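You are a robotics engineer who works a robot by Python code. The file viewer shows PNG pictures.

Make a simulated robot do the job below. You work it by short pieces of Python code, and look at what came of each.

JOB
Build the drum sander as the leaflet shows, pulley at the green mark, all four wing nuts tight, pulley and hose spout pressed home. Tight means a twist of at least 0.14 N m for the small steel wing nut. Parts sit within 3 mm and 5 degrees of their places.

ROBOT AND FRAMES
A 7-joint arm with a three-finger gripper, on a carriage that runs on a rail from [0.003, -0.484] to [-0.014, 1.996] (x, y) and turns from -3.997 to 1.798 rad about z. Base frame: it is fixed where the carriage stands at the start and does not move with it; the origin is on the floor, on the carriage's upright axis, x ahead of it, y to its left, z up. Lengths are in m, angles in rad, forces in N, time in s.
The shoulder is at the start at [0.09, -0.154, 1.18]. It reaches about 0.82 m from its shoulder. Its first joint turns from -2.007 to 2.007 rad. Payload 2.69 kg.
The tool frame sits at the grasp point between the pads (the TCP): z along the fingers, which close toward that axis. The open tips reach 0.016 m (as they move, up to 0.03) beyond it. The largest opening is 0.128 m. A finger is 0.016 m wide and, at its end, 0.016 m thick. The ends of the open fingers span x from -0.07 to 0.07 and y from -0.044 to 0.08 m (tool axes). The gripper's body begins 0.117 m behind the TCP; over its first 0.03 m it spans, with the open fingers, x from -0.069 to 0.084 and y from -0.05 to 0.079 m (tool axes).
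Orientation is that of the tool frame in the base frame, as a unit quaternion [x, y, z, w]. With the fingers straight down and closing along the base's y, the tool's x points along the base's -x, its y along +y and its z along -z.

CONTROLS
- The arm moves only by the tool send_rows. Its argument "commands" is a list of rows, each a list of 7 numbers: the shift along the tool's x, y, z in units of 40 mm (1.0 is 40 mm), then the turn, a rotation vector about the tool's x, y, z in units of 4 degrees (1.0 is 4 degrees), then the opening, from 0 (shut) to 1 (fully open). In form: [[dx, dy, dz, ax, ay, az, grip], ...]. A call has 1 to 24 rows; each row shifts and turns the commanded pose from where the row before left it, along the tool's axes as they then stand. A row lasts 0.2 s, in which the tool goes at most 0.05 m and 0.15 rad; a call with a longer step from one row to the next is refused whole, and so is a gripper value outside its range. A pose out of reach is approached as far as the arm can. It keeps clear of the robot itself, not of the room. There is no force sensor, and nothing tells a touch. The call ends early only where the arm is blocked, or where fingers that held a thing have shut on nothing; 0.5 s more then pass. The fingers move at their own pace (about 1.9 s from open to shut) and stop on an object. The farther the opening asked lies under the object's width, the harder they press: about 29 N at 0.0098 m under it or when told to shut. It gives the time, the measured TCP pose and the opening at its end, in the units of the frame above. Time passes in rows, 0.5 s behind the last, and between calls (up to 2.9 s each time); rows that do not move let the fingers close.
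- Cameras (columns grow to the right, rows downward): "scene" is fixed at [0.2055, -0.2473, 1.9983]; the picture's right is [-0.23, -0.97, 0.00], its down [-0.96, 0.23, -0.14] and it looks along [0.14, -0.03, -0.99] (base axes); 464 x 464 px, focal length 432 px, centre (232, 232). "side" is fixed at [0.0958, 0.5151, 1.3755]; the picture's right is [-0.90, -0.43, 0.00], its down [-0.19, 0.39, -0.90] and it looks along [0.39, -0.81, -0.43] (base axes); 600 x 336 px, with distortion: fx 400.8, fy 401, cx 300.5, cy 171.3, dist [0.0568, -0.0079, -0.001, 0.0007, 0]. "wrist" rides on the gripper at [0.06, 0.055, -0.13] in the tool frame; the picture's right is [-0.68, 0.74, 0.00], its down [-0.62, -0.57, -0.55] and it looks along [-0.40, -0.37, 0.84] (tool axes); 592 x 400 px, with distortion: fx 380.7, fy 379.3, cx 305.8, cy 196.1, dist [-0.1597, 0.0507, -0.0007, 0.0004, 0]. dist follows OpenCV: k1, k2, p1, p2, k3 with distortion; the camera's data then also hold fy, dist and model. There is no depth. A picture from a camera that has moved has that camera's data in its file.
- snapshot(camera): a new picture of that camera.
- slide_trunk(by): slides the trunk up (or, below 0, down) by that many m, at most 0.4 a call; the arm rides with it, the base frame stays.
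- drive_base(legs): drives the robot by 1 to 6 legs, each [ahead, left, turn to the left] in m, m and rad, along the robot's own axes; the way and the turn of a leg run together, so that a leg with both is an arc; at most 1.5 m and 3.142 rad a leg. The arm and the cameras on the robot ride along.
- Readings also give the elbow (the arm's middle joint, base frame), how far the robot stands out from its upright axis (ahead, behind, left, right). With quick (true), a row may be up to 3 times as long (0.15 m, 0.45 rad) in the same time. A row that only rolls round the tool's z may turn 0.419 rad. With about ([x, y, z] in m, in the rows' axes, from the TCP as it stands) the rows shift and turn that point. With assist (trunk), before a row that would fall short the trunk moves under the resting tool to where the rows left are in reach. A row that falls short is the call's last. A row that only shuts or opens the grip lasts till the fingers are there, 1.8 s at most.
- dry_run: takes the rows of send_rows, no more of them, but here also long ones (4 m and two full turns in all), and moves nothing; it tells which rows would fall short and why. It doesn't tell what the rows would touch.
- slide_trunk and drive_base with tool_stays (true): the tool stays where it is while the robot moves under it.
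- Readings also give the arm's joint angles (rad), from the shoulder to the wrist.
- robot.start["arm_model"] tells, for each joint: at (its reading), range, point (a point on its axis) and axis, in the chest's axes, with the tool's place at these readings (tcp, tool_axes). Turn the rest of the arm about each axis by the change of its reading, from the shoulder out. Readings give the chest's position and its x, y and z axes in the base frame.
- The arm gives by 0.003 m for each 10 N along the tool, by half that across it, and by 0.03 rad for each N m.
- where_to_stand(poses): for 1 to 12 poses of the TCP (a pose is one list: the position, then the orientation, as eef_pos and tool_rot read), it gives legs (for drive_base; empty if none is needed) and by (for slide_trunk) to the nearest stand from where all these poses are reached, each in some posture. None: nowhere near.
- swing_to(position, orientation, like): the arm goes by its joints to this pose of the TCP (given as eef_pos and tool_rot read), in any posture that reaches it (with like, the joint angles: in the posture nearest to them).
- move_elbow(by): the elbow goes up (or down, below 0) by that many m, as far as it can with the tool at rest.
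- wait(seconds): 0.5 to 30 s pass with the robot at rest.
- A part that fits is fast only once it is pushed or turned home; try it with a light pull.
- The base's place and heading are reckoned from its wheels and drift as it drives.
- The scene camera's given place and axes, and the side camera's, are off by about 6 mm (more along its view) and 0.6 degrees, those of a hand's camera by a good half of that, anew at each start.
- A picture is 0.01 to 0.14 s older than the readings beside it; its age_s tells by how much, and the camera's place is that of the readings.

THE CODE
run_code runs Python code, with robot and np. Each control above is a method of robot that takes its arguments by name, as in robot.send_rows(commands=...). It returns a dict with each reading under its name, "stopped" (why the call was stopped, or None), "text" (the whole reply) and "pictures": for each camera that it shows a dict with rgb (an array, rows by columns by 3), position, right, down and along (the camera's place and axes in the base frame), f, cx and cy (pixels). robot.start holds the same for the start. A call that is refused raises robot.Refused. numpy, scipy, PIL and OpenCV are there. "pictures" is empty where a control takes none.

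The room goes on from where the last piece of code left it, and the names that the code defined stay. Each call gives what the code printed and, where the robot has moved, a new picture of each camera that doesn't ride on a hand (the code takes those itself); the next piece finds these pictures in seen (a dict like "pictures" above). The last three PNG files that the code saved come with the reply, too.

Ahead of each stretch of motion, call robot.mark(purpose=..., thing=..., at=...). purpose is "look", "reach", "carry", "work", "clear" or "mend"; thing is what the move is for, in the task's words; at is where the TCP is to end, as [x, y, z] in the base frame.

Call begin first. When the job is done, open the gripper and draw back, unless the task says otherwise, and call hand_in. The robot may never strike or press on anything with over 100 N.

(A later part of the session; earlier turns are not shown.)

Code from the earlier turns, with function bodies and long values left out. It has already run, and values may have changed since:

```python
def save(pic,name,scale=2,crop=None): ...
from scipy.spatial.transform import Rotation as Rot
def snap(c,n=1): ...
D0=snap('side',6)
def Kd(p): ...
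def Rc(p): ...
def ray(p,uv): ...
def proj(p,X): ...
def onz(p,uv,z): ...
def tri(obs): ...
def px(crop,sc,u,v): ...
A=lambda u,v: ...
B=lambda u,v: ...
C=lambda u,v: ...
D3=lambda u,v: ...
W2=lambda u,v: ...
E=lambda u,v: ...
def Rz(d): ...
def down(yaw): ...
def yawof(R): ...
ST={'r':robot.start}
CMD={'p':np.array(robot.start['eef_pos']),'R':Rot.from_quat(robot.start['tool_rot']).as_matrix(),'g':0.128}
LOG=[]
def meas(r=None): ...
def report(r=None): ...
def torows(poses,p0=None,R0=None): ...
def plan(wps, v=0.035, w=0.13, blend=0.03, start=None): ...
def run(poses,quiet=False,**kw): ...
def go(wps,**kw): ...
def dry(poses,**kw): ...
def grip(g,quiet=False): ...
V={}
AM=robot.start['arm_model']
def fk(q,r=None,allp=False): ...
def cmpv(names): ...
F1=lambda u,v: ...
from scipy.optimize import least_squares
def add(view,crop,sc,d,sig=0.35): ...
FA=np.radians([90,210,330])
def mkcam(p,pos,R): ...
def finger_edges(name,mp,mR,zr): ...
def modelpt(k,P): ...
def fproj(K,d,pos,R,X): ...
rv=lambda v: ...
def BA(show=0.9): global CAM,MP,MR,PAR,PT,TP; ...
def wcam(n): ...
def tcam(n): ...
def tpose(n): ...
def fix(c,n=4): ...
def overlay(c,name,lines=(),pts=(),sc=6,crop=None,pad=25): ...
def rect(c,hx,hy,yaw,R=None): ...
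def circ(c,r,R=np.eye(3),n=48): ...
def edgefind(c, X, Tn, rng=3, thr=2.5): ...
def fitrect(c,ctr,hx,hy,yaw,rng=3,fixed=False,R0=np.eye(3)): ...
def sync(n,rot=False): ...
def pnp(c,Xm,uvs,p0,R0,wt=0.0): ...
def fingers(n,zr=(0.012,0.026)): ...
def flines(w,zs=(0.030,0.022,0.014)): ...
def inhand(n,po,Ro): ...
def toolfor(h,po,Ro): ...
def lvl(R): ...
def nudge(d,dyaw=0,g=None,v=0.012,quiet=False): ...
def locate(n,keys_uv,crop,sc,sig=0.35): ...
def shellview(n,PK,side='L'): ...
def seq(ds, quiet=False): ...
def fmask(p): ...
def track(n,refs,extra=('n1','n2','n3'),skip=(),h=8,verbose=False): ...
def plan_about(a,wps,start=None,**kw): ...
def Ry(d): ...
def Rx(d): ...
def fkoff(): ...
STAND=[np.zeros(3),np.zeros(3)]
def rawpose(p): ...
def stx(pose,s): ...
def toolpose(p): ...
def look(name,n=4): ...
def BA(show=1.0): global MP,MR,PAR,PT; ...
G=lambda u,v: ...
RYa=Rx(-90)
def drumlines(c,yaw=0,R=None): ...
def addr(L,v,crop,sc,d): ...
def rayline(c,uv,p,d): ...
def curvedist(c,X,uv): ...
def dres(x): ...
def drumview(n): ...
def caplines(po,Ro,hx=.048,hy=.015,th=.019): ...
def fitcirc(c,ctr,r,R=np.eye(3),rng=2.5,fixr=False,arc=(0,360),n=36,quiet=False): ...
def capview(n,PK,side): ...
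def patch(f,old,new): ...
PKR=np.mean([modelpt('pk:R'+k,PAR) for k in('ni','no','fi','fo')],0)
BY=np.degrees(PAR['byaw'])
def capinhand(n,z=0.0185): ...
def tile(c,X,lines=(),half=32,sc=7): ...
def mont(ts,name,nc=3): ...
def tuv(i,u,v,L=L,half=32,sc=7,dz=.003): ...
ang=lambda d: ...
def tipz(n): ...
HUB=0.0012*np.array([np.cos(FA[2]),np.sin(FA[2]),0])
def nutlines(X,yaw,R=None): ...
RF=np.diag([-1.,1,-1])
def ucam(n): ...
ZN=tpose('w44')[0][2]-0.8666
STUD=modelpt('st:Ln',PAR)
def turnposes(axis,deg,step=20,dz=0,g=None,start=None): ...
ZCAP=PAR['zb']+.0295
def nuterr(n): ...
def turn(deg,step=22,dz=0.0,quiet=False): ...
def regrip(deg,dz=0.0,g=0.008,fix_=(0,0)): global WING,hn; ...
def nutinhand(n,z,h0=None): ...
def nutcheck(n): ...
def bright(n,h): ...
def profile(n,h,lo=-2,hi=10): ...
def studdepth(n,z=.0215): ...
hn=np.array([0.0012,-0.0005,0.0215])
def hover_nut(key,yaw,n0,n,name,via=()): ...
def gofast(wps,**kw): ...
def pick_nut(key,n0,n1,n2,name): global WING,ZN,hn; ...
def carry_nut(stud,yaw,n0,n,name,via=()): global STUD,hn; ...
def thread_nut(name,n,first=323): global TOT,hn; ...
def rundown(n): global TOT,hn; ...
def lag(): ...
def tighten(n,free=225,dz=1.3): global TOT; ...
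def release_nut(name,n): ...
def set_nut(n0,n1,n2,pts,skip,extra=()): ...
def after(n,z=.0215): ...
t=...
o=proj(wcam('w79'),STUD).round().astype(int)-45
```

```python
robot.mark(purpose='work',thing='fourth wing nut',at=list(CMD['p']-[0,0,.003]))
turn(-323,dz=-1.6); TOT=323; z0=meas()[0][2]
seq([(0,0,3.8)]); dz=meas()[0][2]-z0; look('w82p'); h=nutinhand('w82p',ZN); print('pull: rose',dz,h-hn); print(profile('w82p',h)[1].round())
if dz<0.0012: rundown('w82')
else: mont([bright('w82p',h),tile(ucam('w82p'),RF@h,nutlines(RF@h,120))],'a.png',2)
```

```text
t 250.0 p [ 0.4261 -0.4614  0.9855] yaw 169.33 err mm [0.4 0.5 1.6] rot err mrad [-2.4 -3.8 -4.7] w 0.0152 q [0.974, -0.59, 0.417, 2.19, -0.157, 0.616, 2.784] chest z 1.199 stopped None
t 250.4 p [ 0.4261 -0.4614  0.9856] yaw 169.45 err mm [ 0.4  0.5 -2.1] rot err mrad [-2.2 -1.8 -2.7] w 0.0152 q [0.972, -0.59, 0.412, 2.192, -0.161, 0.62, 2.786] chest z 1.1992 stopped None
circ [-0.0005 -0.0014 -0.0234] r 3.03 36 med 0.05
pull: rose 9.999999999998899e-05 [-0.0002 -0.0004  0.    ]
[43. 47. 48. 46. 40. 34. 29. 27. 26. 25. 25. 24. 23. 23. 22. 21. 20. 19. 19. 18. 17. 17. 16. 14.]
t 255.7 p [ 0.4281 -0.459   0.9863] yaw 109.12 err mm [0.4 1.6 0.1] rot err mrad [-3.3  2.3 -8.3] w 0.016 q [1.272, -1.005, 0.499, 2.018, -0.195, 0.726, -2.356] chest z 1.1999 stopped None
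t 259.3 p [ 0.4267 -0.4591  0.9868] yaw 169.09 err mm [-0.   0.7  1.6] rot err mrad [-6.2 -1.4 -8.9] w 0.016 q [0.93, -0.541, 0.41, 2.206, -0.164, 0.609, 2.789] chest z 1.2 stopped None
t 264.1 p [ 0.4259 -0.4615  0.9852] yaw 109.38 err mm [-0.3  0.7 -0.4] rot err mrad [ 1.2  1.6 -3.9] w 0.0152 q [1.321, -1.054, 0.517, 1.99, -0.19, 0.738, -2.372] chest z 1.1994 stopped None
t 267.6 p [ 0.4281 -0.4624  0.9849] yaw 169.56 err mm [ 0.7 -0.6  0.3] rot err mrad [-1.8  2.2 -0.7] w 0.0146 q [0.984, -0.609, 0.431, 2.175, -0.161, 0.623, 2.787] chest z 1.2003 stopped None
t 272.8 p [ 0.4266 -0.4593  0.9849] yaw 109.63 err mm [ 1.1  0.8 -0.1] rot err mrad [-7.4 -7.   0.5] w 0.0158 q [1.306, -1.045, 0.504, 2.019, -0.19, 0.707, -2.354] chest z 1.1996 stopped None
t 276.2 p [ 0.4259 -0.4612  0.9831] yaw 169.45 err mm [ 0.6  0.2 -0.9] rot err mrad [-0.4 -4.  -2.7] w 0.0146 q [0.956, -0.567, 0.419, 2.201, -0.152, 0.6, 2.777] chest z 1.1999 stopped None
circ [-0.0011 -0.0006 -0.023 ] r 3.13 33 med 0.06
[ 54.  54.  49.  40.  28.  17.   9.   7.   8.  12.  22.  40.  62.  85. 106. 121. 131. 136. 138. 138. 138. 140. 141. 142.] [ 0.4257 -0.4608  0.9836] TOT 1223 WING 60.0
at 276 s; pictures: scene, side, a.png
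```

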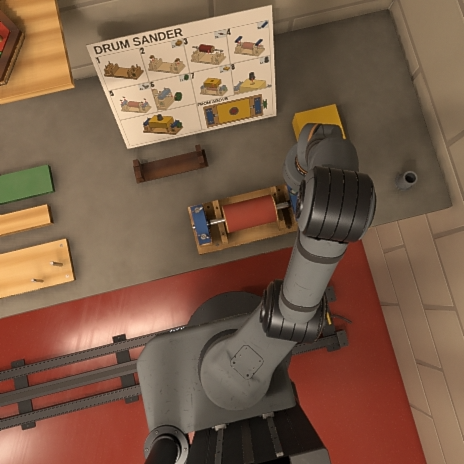

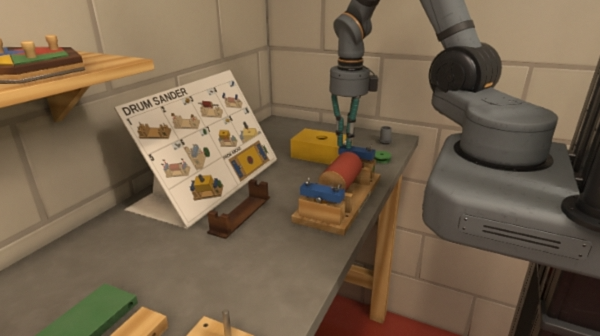

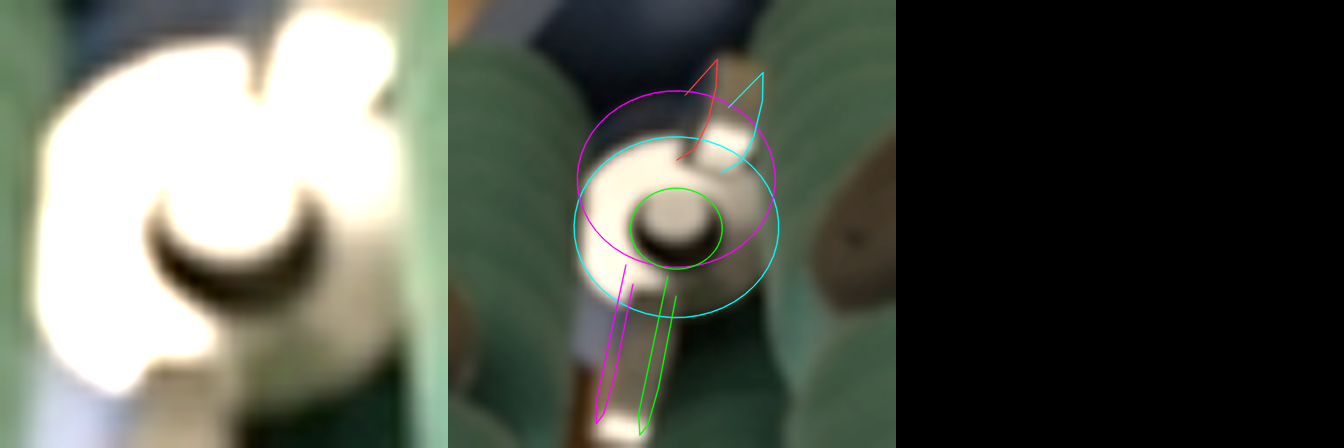

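```python
tighten('w83',free=210,dz=0.4)
```

```text
t 281.8 p [ 0.4278 -0.4599  0.9823] yaw 109.63 err mm [ 0.1  0.7 -2.1] rot err mrad [-5.9  9.   0.5] w 0.0157 q [1.299, -1.038, 0.524, 1.99, -0.202, 0.738, -2.358] chest z 1.1989 stopped None
t 284.4 p [ 0.4248 -0.4603  0.9818] yaw -100.23 err mm [-0.5  0.4 -1.8] rot err mrad [-3.1 -2.6  3. ] w 0.0159 q [1.133, -0.813, 0.461, 2.122, -0.162, 0.644, 1.26] chest z 1.1992 stopped None
lag (np.float64(3.0173464866835156), np.float64(0.7821400310999441))
1453 lag [15.9 16.9] 0.0189 1.59
t 285.4 p [ 0.4236 -0.4588  0.9834] yaw -119.49 err mm [-1.8  1.5 -0.2] rot err mrad [-1.2 -9.9 15.9] w 0.0189 q [1.1, -0.771, 0.447, 2.152, -0.154, 0.618, 1.59] chest z 1.2002 stopped None
circ [ 0.0006  0.0029 -0.0234] r 3.19 36 med 0.08
[94. 86. 72. 53. 33. 18. 11. 12. 18. 27. 40. 55. 69. 79. 85. 87. 87. 87. 87. 88. 88. 88. 89. 90.]
at 285 s; pictures: scene, side, a.png
```

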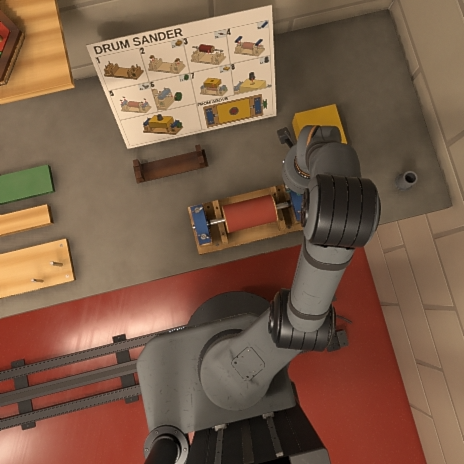

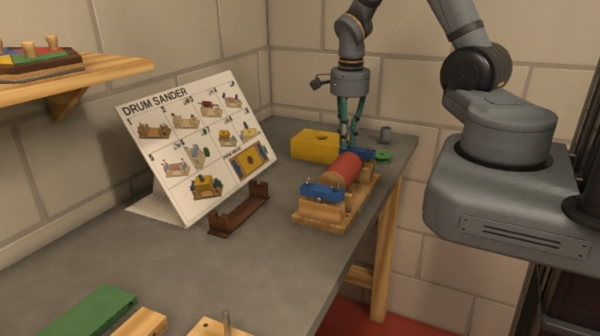

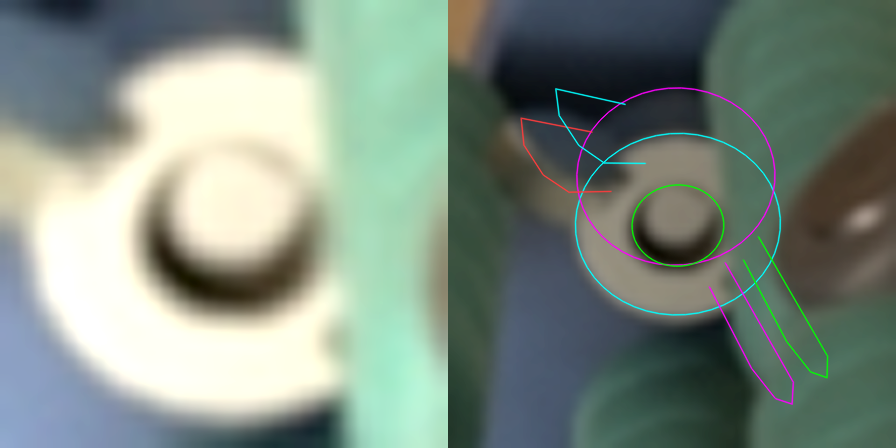

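```python
t=release_nut('fourth wing nut','w84')
print(PT['pul'],PT['spt'])
PU=PT['pul'].copy()
for n in['w30','w18','w17','w1']:
    fitcirc(wcam(n),PU,.028,rng=4); fitcirc(wcam(n),PU,.006)
fitcirc(wcam('w30'),PT['spt'],.016,rng=3);fitcirc(wcam('w30'),PT['spt'],.0125,rng=2)
ZT=PAR['zt']
pl_=[circ(PU,.028),circ([PU[0],PU[1],ZT],.028),circ(PU,.006),circ(PU-[0,0,.003],.028)]
SP=PT['spt'].copy(); sl_=[circ(SP,.016),circ([SP[0],SP[1],ZT+.012],.021),circ([SP[0],SP[1],ZT+.008],.021),circ([SP[0],SP[1],ZT],.015)]
mont([tile(wcam(n),PU-[0,0,.008],pl_,half=45,sc=5) for n in['w30','w18','w17']]+[tile(wcam(n),SP-[0,0,.025],sl_,half=45,sc=5) for n in['w30','w1','w17']],'a.png')
cs=CAM['scene'];cd=CAM['side']
print('table corner',tri([(cs,px((330,140),6,736,403)),(wcam('w17'),px((40,15),7,48,235)),(wcam('w0'),W2(265,527))]))
print('table back corner',onz(cs,(386,9),ZT), onz(cd,D3(520,196),ZT))
print('wall/floor',onz(cs,(362,240),0),onz(cs,(420,460),0))
save(V['w84'],'b.png',2); save(D0,'c.png',2)
```

```text
t 286.0 p [ 0.4261 -0.4603  0.9811] yaw -114.65 err mm [ 0.7  0.  -3.3] rot err mrad [ 1.7  1.1 -4.4] w 0.0363 q [1.1, -0.77, 0.454, 2.133, -0.162, 0.646, 1.499] chest z 1.2002 stopped None
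circ [ 0.4273 -0.4605  0.9595] r 3.15 36 med 0.04
[0.0009 0.0005 0.0033]
[ 0.3615 -0.6246  0.8762] [ 0.3879 -0.7674  0.9121]
circ [ 0.3616 -0.6247  0.8762] r 29.11 30 med 0.08
circ [ 0.3617 -0.6248  0.8762] r 6.00 36 med 0.01
circ [ 0.3616 -0.6245  0.8762] r 29.17 30 med 0.14
circ [ 0.3617 -0.6249  0.8762] r 5.82 36 med 0.00
circ [ 0.3616 -0.6244  0.8762] r 28.94 32 med 0.18
circ [ 0.3619 -0.6251  0.8762] r 5.51 36 med 0.03
circ [ 0.3615 -0.6241  0.8762] r 28.95 31 med 0.19
circ [ 0.3615 -0.6246  0.8762] r 5.39 36 med 0.00
circ [ 0.3882 -0.7687  0.9121] r 13.83 36 med 0.00
circ [ 0.3882 -0.7687  0.9121] r 13.83 36 med 0.00
table corner (array([ 0.2947, -0.8805,  0.8564]), [np.float64(2.5), np.float64(2.2), np.float64(2.1)])
table back corner [ 0.8942 -0.872   0.8588] [ 0.8815 -0.8686  0.8588]
wall/floor [ 0.3068 -0.8968  0.    ] [-0.6806 -0.8753  0.    ]
at 286 s; pictures: scene, side, a.png, b.png, c.png
```

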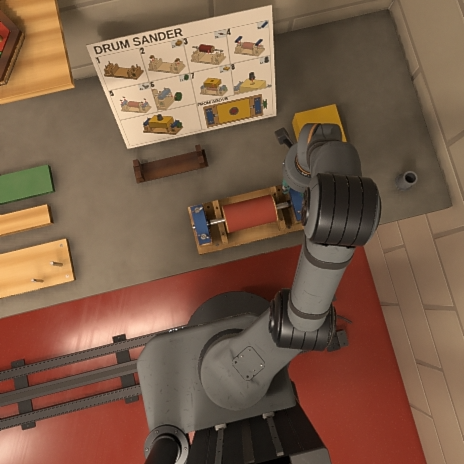

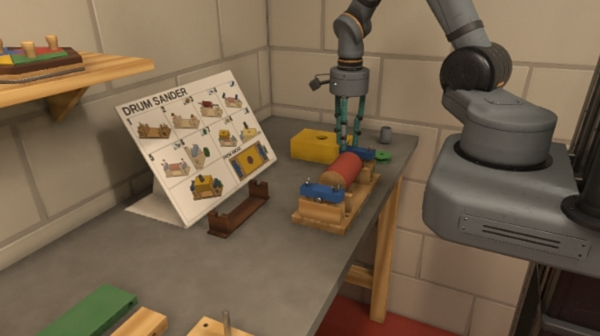

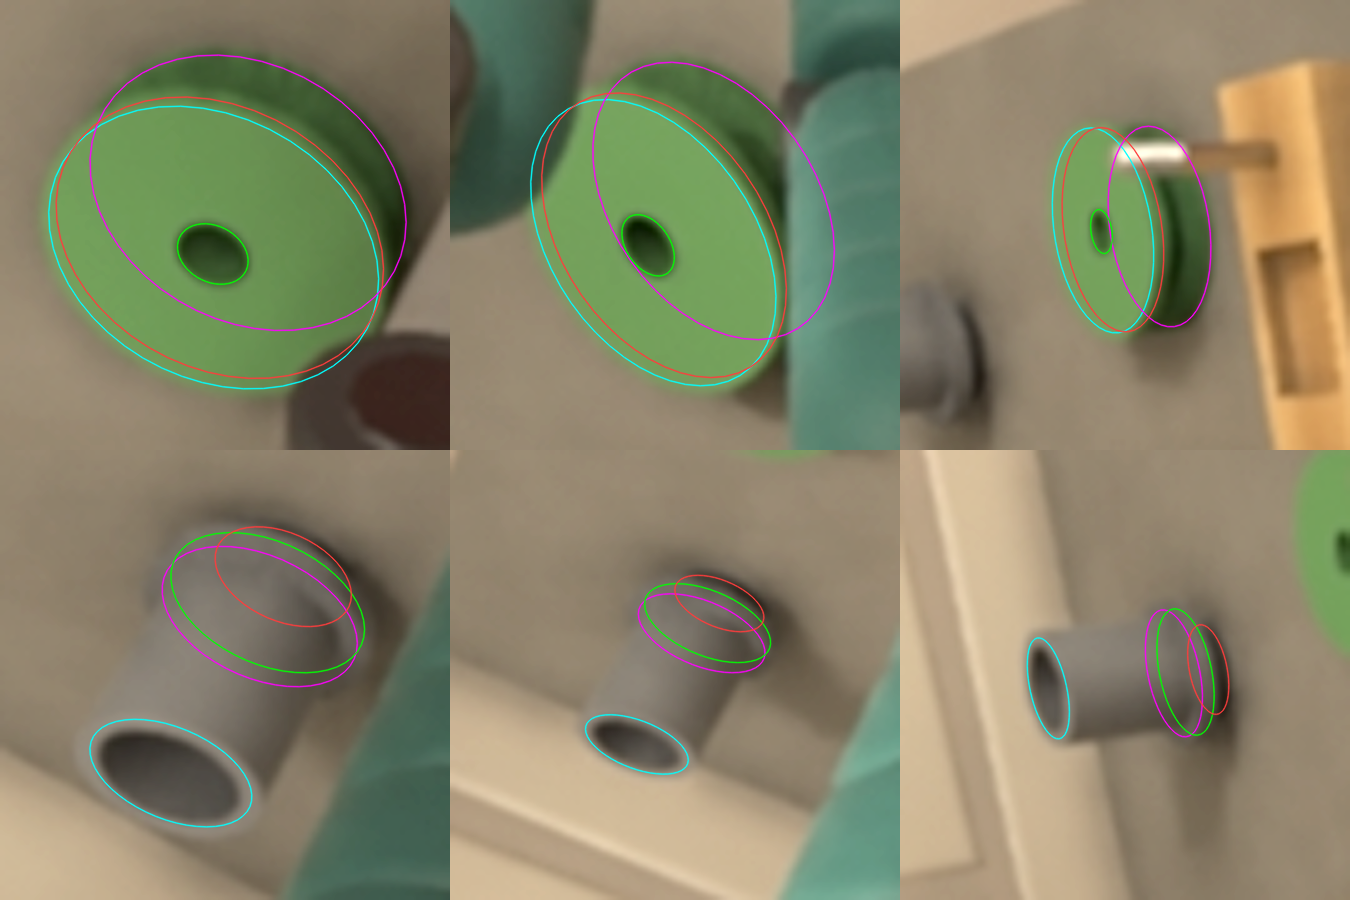

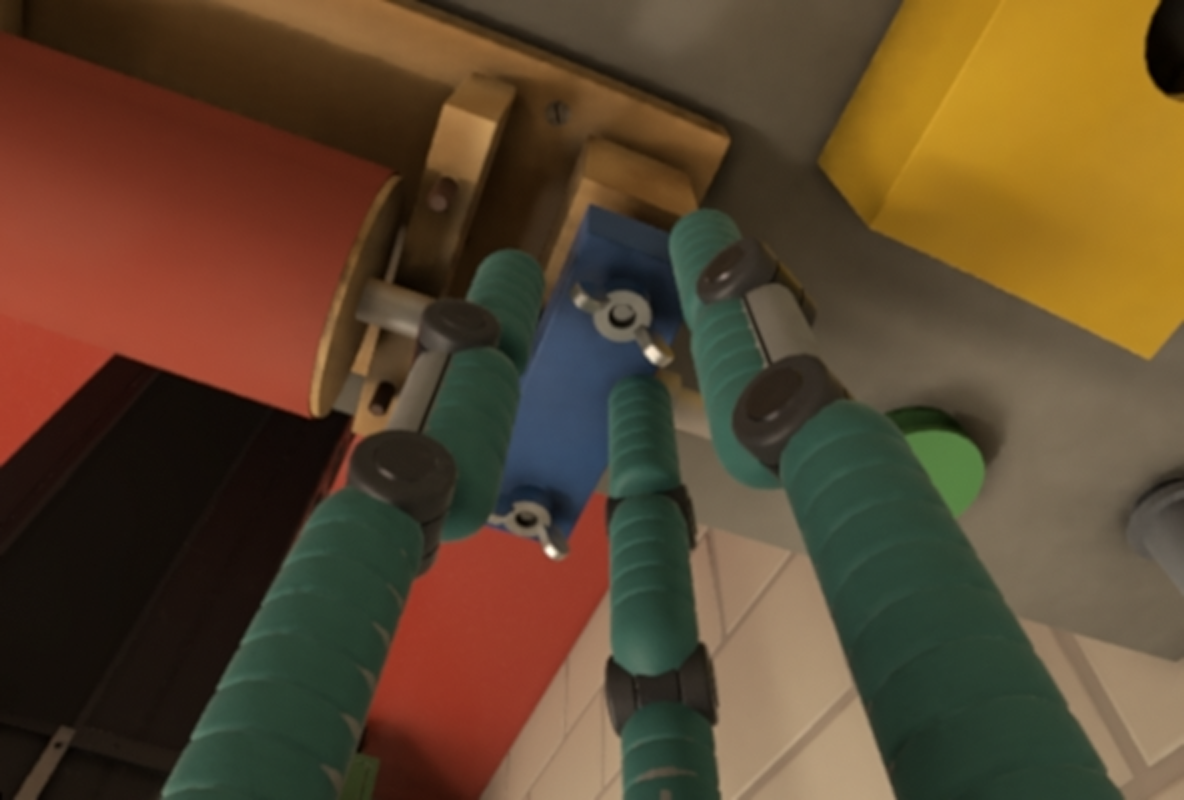

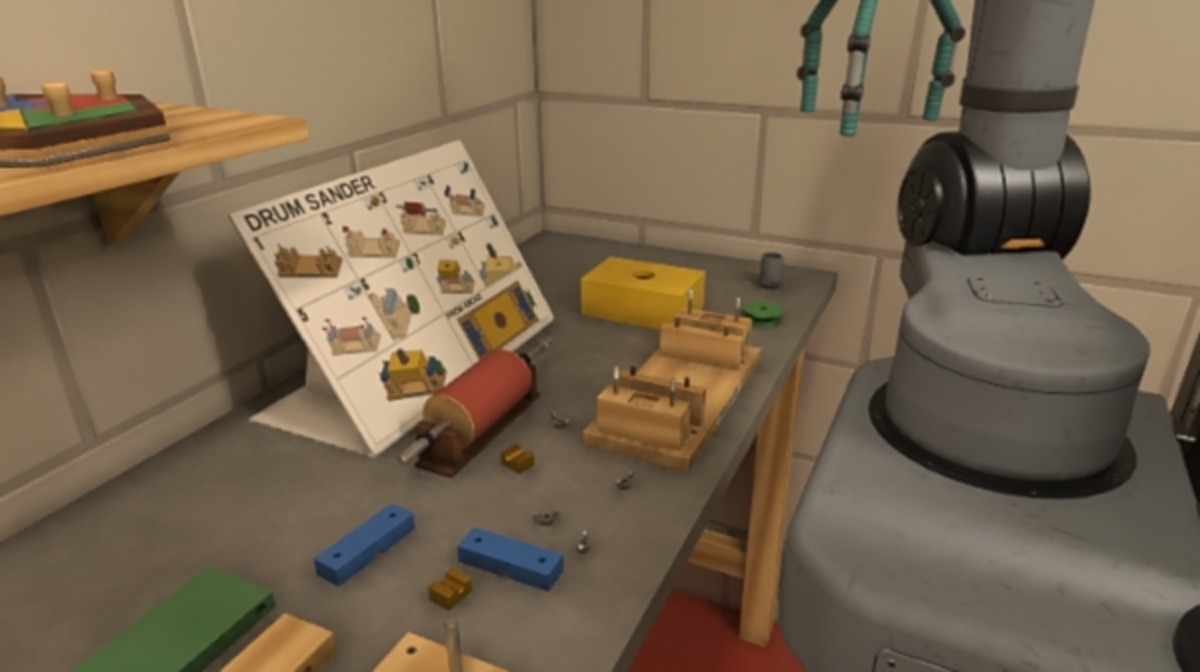

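```python
LIM=np.array(AM['range'])
def ik(p,R,q0,chest):
    r={'chest axes':np.eye(3),'chest position':chest}
    def f(q):
        a,A_=fk(q,r); return np.r_[(a-p)*100,Rot.from_matrix(A_@R.T).as_rotvec()*30,.1*(q-q0),.03*((q-LIM.mean(1))/np.ptp(LIM,axis=1)*2)**3]
    so=least_squares(f,np.clip(q0,LIM[:,0]+1e-3,LIM[:,1]-1e-3),bounds=(LIM[:,0],LIM[:,1]),max_nfev=40); return so.x,np.linalg.norm(so.fun[:6])
RHO=0.0427
def pulley_grip(third,az,al,ctr):
    # pinch point (on the top flange) in the tool frame, and tool rotation
    a=FA[third]; pin=np.array([-RHO/2*np.cos(a),-RHO/2*np.sin(a),0.0155])
    R=Rz(az)@Ry(al)@down(np.degrees(a)); return np.array(ctr)-R@pin,R,pin
STUB=np.array([PAR['bx'],PAR['by'],PAR['zb']+.010])+Rz(BY)@[0,-.172,0]; print(STUB)
for third,az,roll in[(0,90,0),(2,90,0),(2,110,0),(2,110,-25),(2,90,-25),(2,70,0),(2,135,-35),(2,180,-45),(0,180,-45),(0,135,-35)]:
  for yb in(-0.42,):
    al=40; p,R,pin=pulley_grip(third,az,al,PU-[0,0,.001]); Q=Ry(roll)@Rx(90)@Rz(90-az); R2=Q@R; p2=STUB+[0,-.03,0]-R2@pin
    ch=np.array([0,yb,1.2]); q=np.array(ST['r']['joint angles']); y1=az+np.degrees(FA[third])-360
    pl=plan([(p+[0,0,.1],down((y1-115)/2),None),(p+[0,0,.1],R,None),(p,R,None),(p+[0,0,.1],R,None),(p2+[0,0,.05],R2,None),(p2,R2,None)],v=.08,w=.3,start=(np.array([.42,-.66,1.04]),down(-115),.05))
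    es=[];qs=[]
    for a,b,_ in pl: q,e=ik(a,b,q,ch); es.append(e); qs.append(q)
    i=np.argmin([np.linalg.norm(a-p) for a,_,_ in pl]); pts=fk(q,{'chest axes':np.eye(3),'chest position':ch},True)[2]
    print(third,az,roll,yb,'err %.2f'%max(es),'pick',qs[i].round(2),'ins',q.round(2),'elbow',pts[3].round(2),'wrist',pts[5].round(3))
```

```text
[ 0.3927 -0.5082  0.9318]
0 90 0 -0.42 err 5.77 pick [-1.86  2.36  1.06  1.28 -1.1   0.93  3.  ] ins [-0.45  1.59  1.26  1.15 -0.29  1.9   1.24] elbow [ 0.32 -0.61  1.25] wrist [ 0.393 -0.778  1.105]
2 90 0 -0.42 err 0.00 pick [ 1.21 -1.65  0.83  2.31 -1.34  0.81  0.3 ] ins [ 1.5  -0.93  1.05  1.74  0.47  1.28 -2.64] elbow [ 0.3  -0.72  1.31] wrist [ 0.393 -0.778  1.105]
2 110 0 -0.42 err 0.00 pick [ 1.47 -1.94  0.82  2.39 -1.74  0.81  0.41] ins [ 1.5  -0.94  1.05  1.74  0.47  1.28 -2.64] elbow [ 0.3  -0.72  1.31] wrist [ 0.393 -0.778  1.105]
2 110 -25 -0.42 err 0.01 pick [ 1.47 -1.94  0.83  2.38 -1.74  0.81  0.42] ins [ 1.34 -0.6   1.02  2.1  -1.68 -1.12  0.31] elbow [ 0.29 -0.75  1.32] wrist [ 0.319 -0.778  1.089]
2 90 -25 -0.42 err 1.91 pick [ 1.2  -1.64  0.81  2.32 -1.33  0.82  0.29] ins [ 1.95 -1.39  1.11  1.61  0.69  1.28 -3.  ] elbow [ 0.23 -0.71  1.3 ] wrist [ 0.339 -0.78   1.098]
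2 70 0 -0.42 err 0.00 pick [ 1.02 -1.34  0.83  2.21 -1.05  0.89  0.17] ins [ 1.47 -0.9   1.04  1.76  0.47  1.27 -2.65] elbow [ 0.3  -0.72  1.31] wrist [ 0.393 -0.778  1.105]
2 135 -35 -0.42 err 0.01 pick [ 1.83 -2.14  0.78  2.5  -2.41  0.89  0.46] ins [ 1.68 -1.    1.08  1.99 -1.51 -1.21  0.2 ] elbow [ 0.25 -0.75  1.3 ] wrist [ 0.293 -0.778  1.074]
2 180 -45 -0.42 err 8.69 pick [ 1.95 -2.04  0.66  2.47 -2.86  0.66  0.06] ins [ 1.63 -0.89  1.14  2.06 -1.39 -1.28 -0.09] elbow [ 0.25 -0.76  1.29] wrist [ 0.27  -0.778  1.054]
0 180 -45 -0.42 err 9.84 pick [ 1.95 -1.64  0.83  2.57  0.03 -1.07  1.77] ins [ 0.95  0.28  1.29  2.57 -1.27 -1.01  3.  ] elbow [ 0.24 -0.82  1.25] wrist [ 0.203 -0.699  1.047]
0 135 -35 -0.42 err 12.35 pick [ 1.95 -2.01  0.61  2.01 -1.01  0.54  3.  ] ins [ 0.88  0.38  1.3   2.57 -1.24 -0.9   3.  ] elbow [ 0.25 -0.81  1.24] wrist [ 0.21  -0.691  1.046]
at 286 s; pictures: none, as the robot has not moved
```

```python
PUG=PU-[0,0,.001]; gp,gR,pin=pulley_grip(2,90,39,PUG)
sync('w84'); p0=CMD['p']
robot.mark(purpose='reach',thing='pulley',at=list(gp))
gofast([((p0[0],p0[1],p0[2]+.022),None,None),((p0[0]-.01,p0[1],1.04),down(-95),None),((0.385,-0.43,1.05),down(-45),0.07)],blend=0.02)
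r0=ST['r']; r=robot.drive_base(legs=[[0.0014,-0.20,0.0]]); ST['r']=r; print(r['text'])
CMD['p']=CMD['p']+np.array(r['chest position'])-r0['chest position']; NLOG=len(LOG); STAND.append(STAND[-1].copy()); CUR=2; report()
pl=plan([(gp+[0,0,.10],Rx(-20)@down(50),0.084),(gp+[0,0,.06],gR,None),(gp+[0,0,.03],gR,None)],w=.145)
for roll in(0,10,20):
    R2=Ry(roll)@Rx(90)@gR; p2=STUB+[0,-.03,0]-R2@pin
    pl2=plan([(gp,gR,None),(gp+[0,0,.09],gR,None),(p2+[0,-.01,.05],R2,None),(p2,R2,None),(p2+[0,.035,0],R2,None)],start=pl[-1],w=.145); dry(pl+pl2)
```

```text
t 288.6 p [ 0.3864 -0.4293  1.0504] yaw -45.03 err mm [1.4 0.7 0.4] rot err mrad [ 1.8 -0.8 -0.5] w 0.0684 q [1.173, -0.932, 0.176, 2.206, -0.23, 0.881, 0.309] chest z 1.2002 stopped None
clock: 290.6
eef_pos: [0.3855, -0.6333, 1.051]
tool_rot: [0.384, 0.923, 0.0, 0.0]
gripper_width: 0.0684
joint angles: [1.173, -0.93, 0.178, 2.206, -0.229, 0.881, 0.311]
elbow: [0.2063, -0.5897, 1.4744]
trunk travel left (down, up): [-0.817, 0.173]
robot x, y, heading: [0.006, -0.4221, -0.001]
stands out: [0.457, 0.219, 2.629, 0.281]
chest position: [0.0026, -0.4233, 1.1997]
chest axes: [[1.0, -0.0033, 0.0001], [0.0033, 1.0, 0.0006], [-0.0001, -0.0006, 1.0]]
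t 290.6 p [ 0.3855 -0.6333  1.051 ] yaw -45.18 err mm [-0.5  0.4  1.5] rot err mrad [ 0.   0.  -3.1] w 0.0684 q [1.173, -0.93, 0.178, 2.206, -0.229, 0.881, 0.311] chest z 1.1997 stopped None
every row is in reach
every row is in reach
every row is in reach
at 291 s; pictures: scene, side
```

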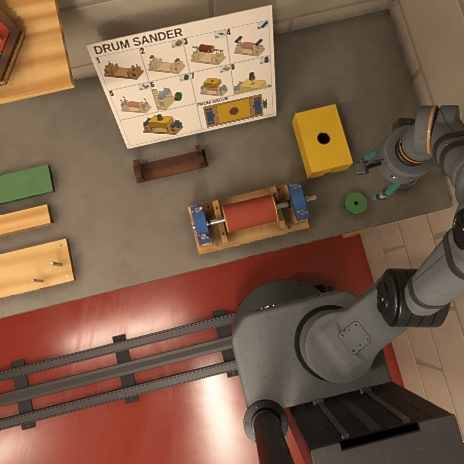

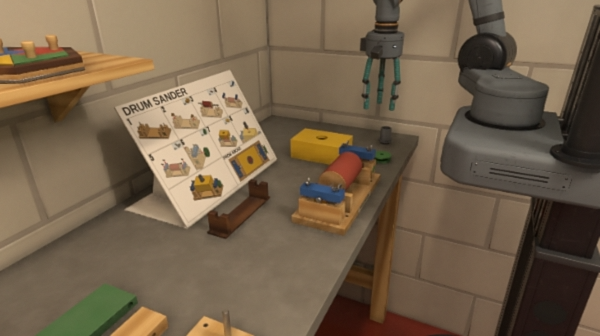

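```python
look('w85'); save(V['w85'],'b.png',2); print(fitcirc(wcam('w85'),PU,.006,rng=6)[0]-PU)
run(pl)
look('w86'); c=wcam('w86'); X,_=fitcirc(c,PU,.006,rng=6); X2,_=fitcirc(c,X,.029,rng=3); print(X-PU,X2-PU)
overlay(c,'a.png',[circ(X,.029),circ(X,.006),circ(X-[0,0,.0175],.029)],[PT['spt'],PT['h3'],PT['h4']],sc=2,crop=(0,0,592,400))
save(fix('side'),'c.png',6,(290,50,440,200))
```

```text
circ [ 0.3626 -0.6247  0.8762] r 5.91 36 med 0.01
[ 0.0011 -0.0001  0.    ]
t 294.4 p [ 0.3612 -0.6296  0.931 ] yaw 65.50 err mm [-0.3  1.8  0.3] rot err mrad [-0.7 -0.  -6. ] w 0.0839 q [1.241, -1.684, 0.777, 2.306, -1.276, 0.826, 0.223] chest z 1.1993 stopped None
circ [ 0.3628 -0.6238  0.8762] r 6.11 36 med 0.01
circ [ 0.3627 -0.6237  0.8762] r 29.34 30 med 0.06
[0.0014 0.0008 0.    ] [0.0012 0.0009 0.    ]
at 294 s; pictures: scene, side, b.png, a.png, c.png
```

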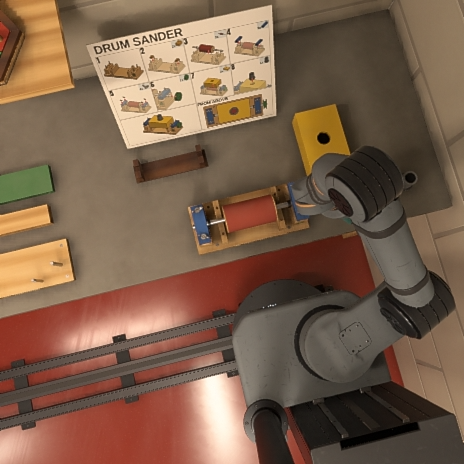

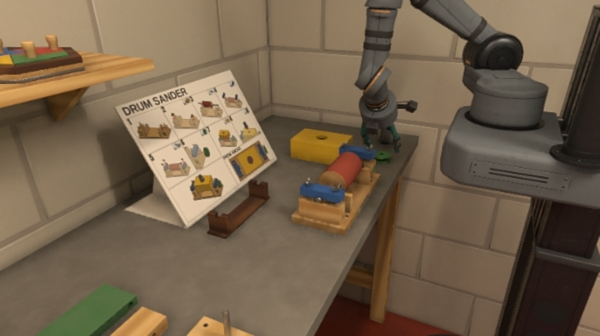

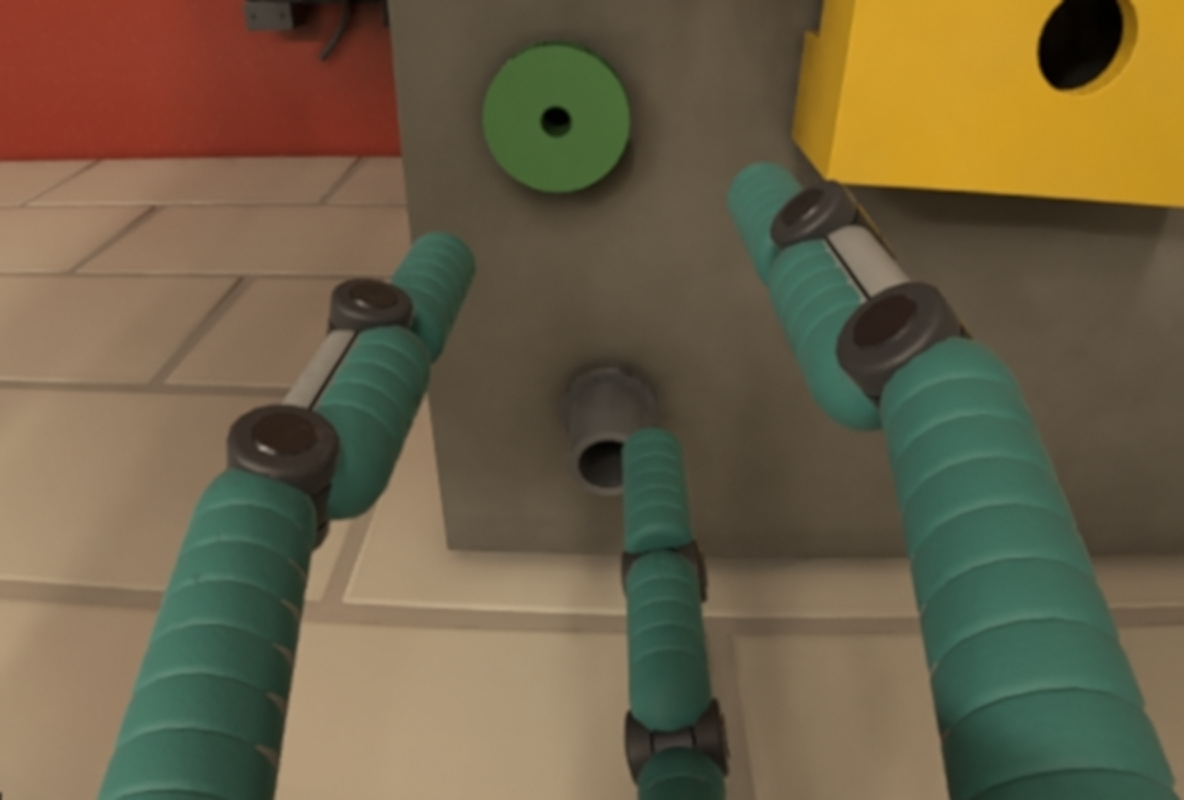

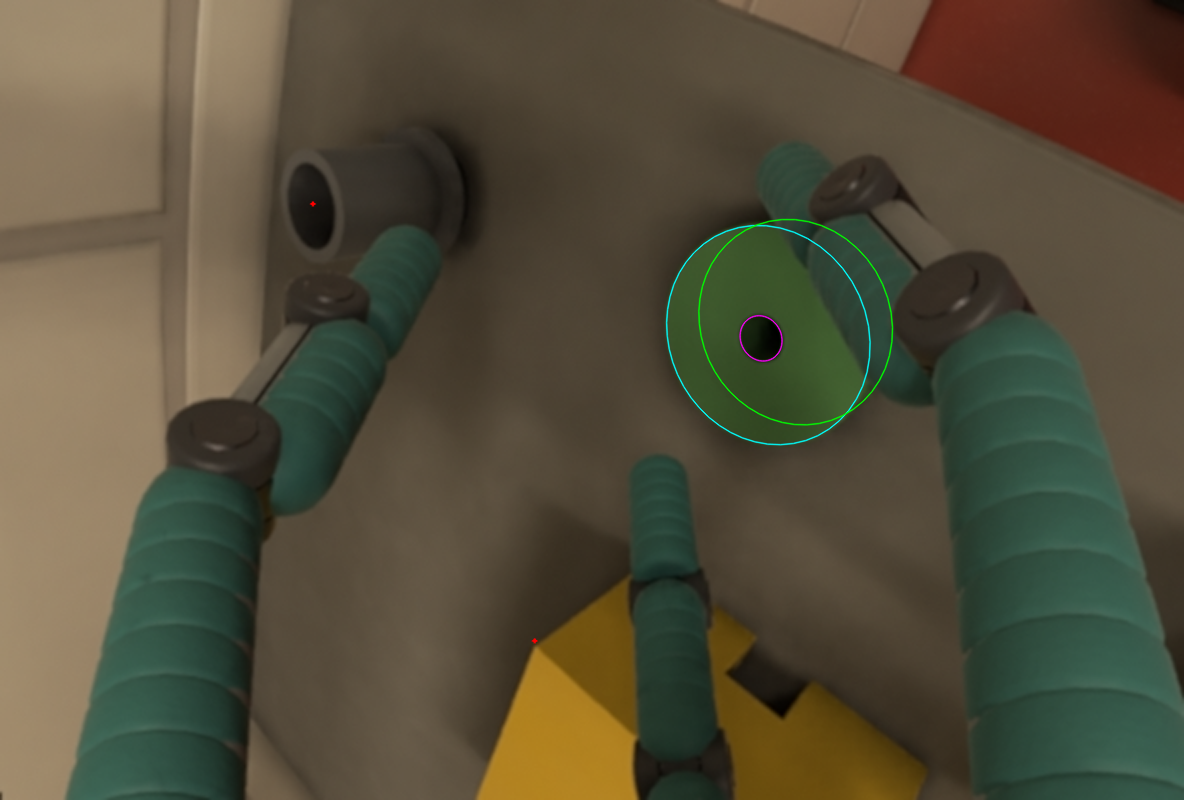

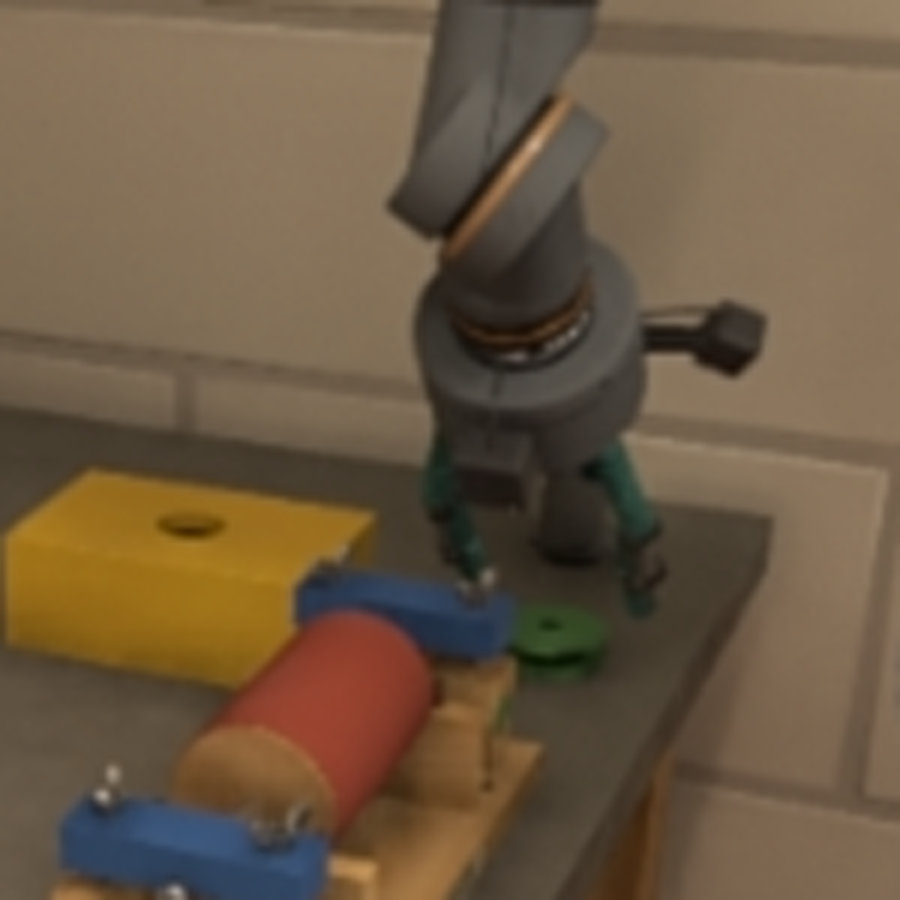

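```python
STAND[2]=STAND[2]+[-.0012,-.0004,0]
locate('w86',{'pul':tuple(proj(c,X)),'spt':W2(311.5,205.5),'h3':W2(536,644)},(0,0),1)
BOX=np.array([[x,y,z] for x in(-.05,-.070) for y in(-.017,.017) for z in(-.126,-.165)])
def body(p,R): return [circ(p+R@[0,0,-.119],.05,R),circ(p+R@[0,0,-.18],.05,R),p+BOX[[0,2,6,4,0,1,3,7,5,1,5,4,6,7]]@R.T]
tp,tR=tpose('w86'); overlay(fix('side'),'a.png',body(tp,tR),sc=9,pad=18)
def clearance(p,R,P):
    L=(np.array(P)-p)@R; db=np.linalg.norm(np.maximum(0,np.maximum(BOX.min(0)-L,L-BOX.max(0))),axis=1)
    dc=np.hypot(np.maximum(0,np.linalg.norm(L[:,:2],axis=1)-.051),np.maximum(0,np.maximum(L[:,2]+.117,-.185-L[:,2]))); return round(1000*db.min(),1),round(1000*dc.min(),1)
OB={'nutn':circ(modelpt('st:Rn',PAR)+[0,0,.011],.0135),'nutf':circ(modelpt('st:Rf',PAR)+[0,0,.011],.0135),'cap':rect([PKR[0],PKR[1],ZCAP],.048,.015,BY),'stub':np.vstack([circ(STUB,.006,RYa),circ(STUB+[0,.018,0],.009,RYa)]),'hood':np.linspace(PT['h3'],PT['h4'],30)}
for k,v in OB.items(): print(k,clearance(gp,gR,v))
c5=wcam('w85'); print('upstand foot',onz(c5,W2(449,548),ZT),onz(c5,W2(900,559),ZT),'wall at floor',onz(c5,W2(100,159),0),onz(c5,W2(380,156),0))
```

```text
locate [ 0.3 -0.5 -0.3  0.7 -0.4  0.9] [ 0.2 -0.6  0.5  0.6 -0.6  0.2]
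a.png crop (336, 68, 416, 150) sc 9
nutn (np.float64(19.4), np.float64(28.8))
nutf (np.float64(29.5), np.float64(48.9))
cap (np.float64(20.0), np.float64(37.7))
stub (np.float64(18.7), np.float64(29.4))
hood (np.float64(67.0), np.float64(77.3))
upstand foot [ 0.2965 -0.8799  0.8588] [ 0.5721 -0.8811  0.8588] wall at floor [-0.4531 -0.898   0.    ] [ 0.0293 -0.8945  0.    ]
at 294 s; pictures: a.png
```

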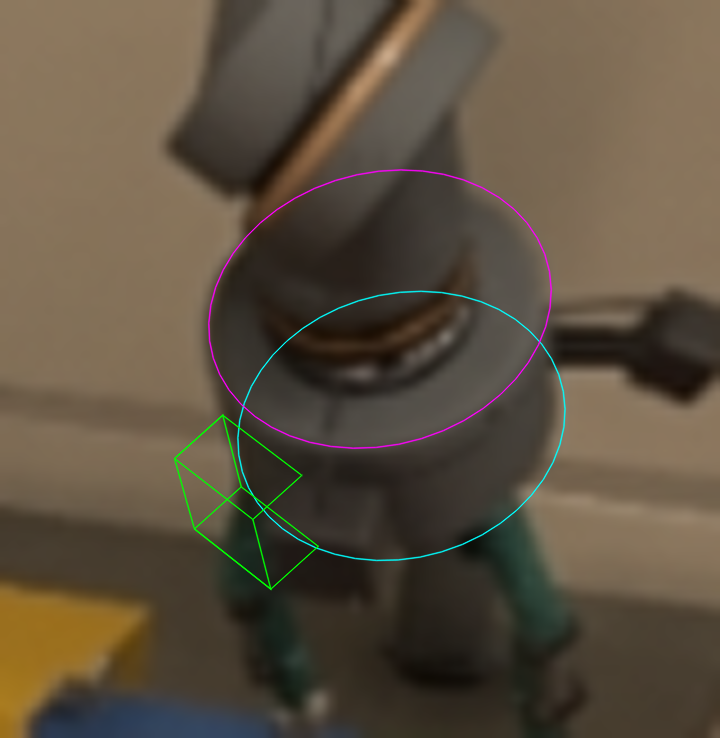

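```python
import inspect
print(CMD, gp, gR, pin)
print(BOX[:5], BOX.shape)
save(V['w86'],'a.png',2)
s=robot.snapshot(camera='scene')['pictures']['scene']; save(s,'b.png',2)
s=robot.snapshot(camera='side')['pictures']['side']; save(s,'c.png',2)
```

```text
{'p': array([ 0.3615, -0.6314,  0.9307]), 'R': array([[-0.5   , -0.866 , -0.    ],
       [-0.673 ,  0.3886, -0.6293],
       [ 0.545 , -0.3147, -0.7771]]), 'g': np.float64(0.084)} [ 0.3615 -0.6314  0.9007] [[-0.5    -0.866  -0.    ]
 [-0.673   0.3886 -0.6293]
 [ 0.545  -0.3147 -0.7771]] [-0.0185  0.0107  0.0155]
[[-0.05  -0.017 -0.126]
 [-0.05  -0.017 -0.165]
 [-0.05   0.017 -0.126]
 [-0.05   0.017 -0.165]
 [-0.07  -0.017 -0.126]] (8, 3)
at 294 s; pictures: a.png, b.png, c.png
```

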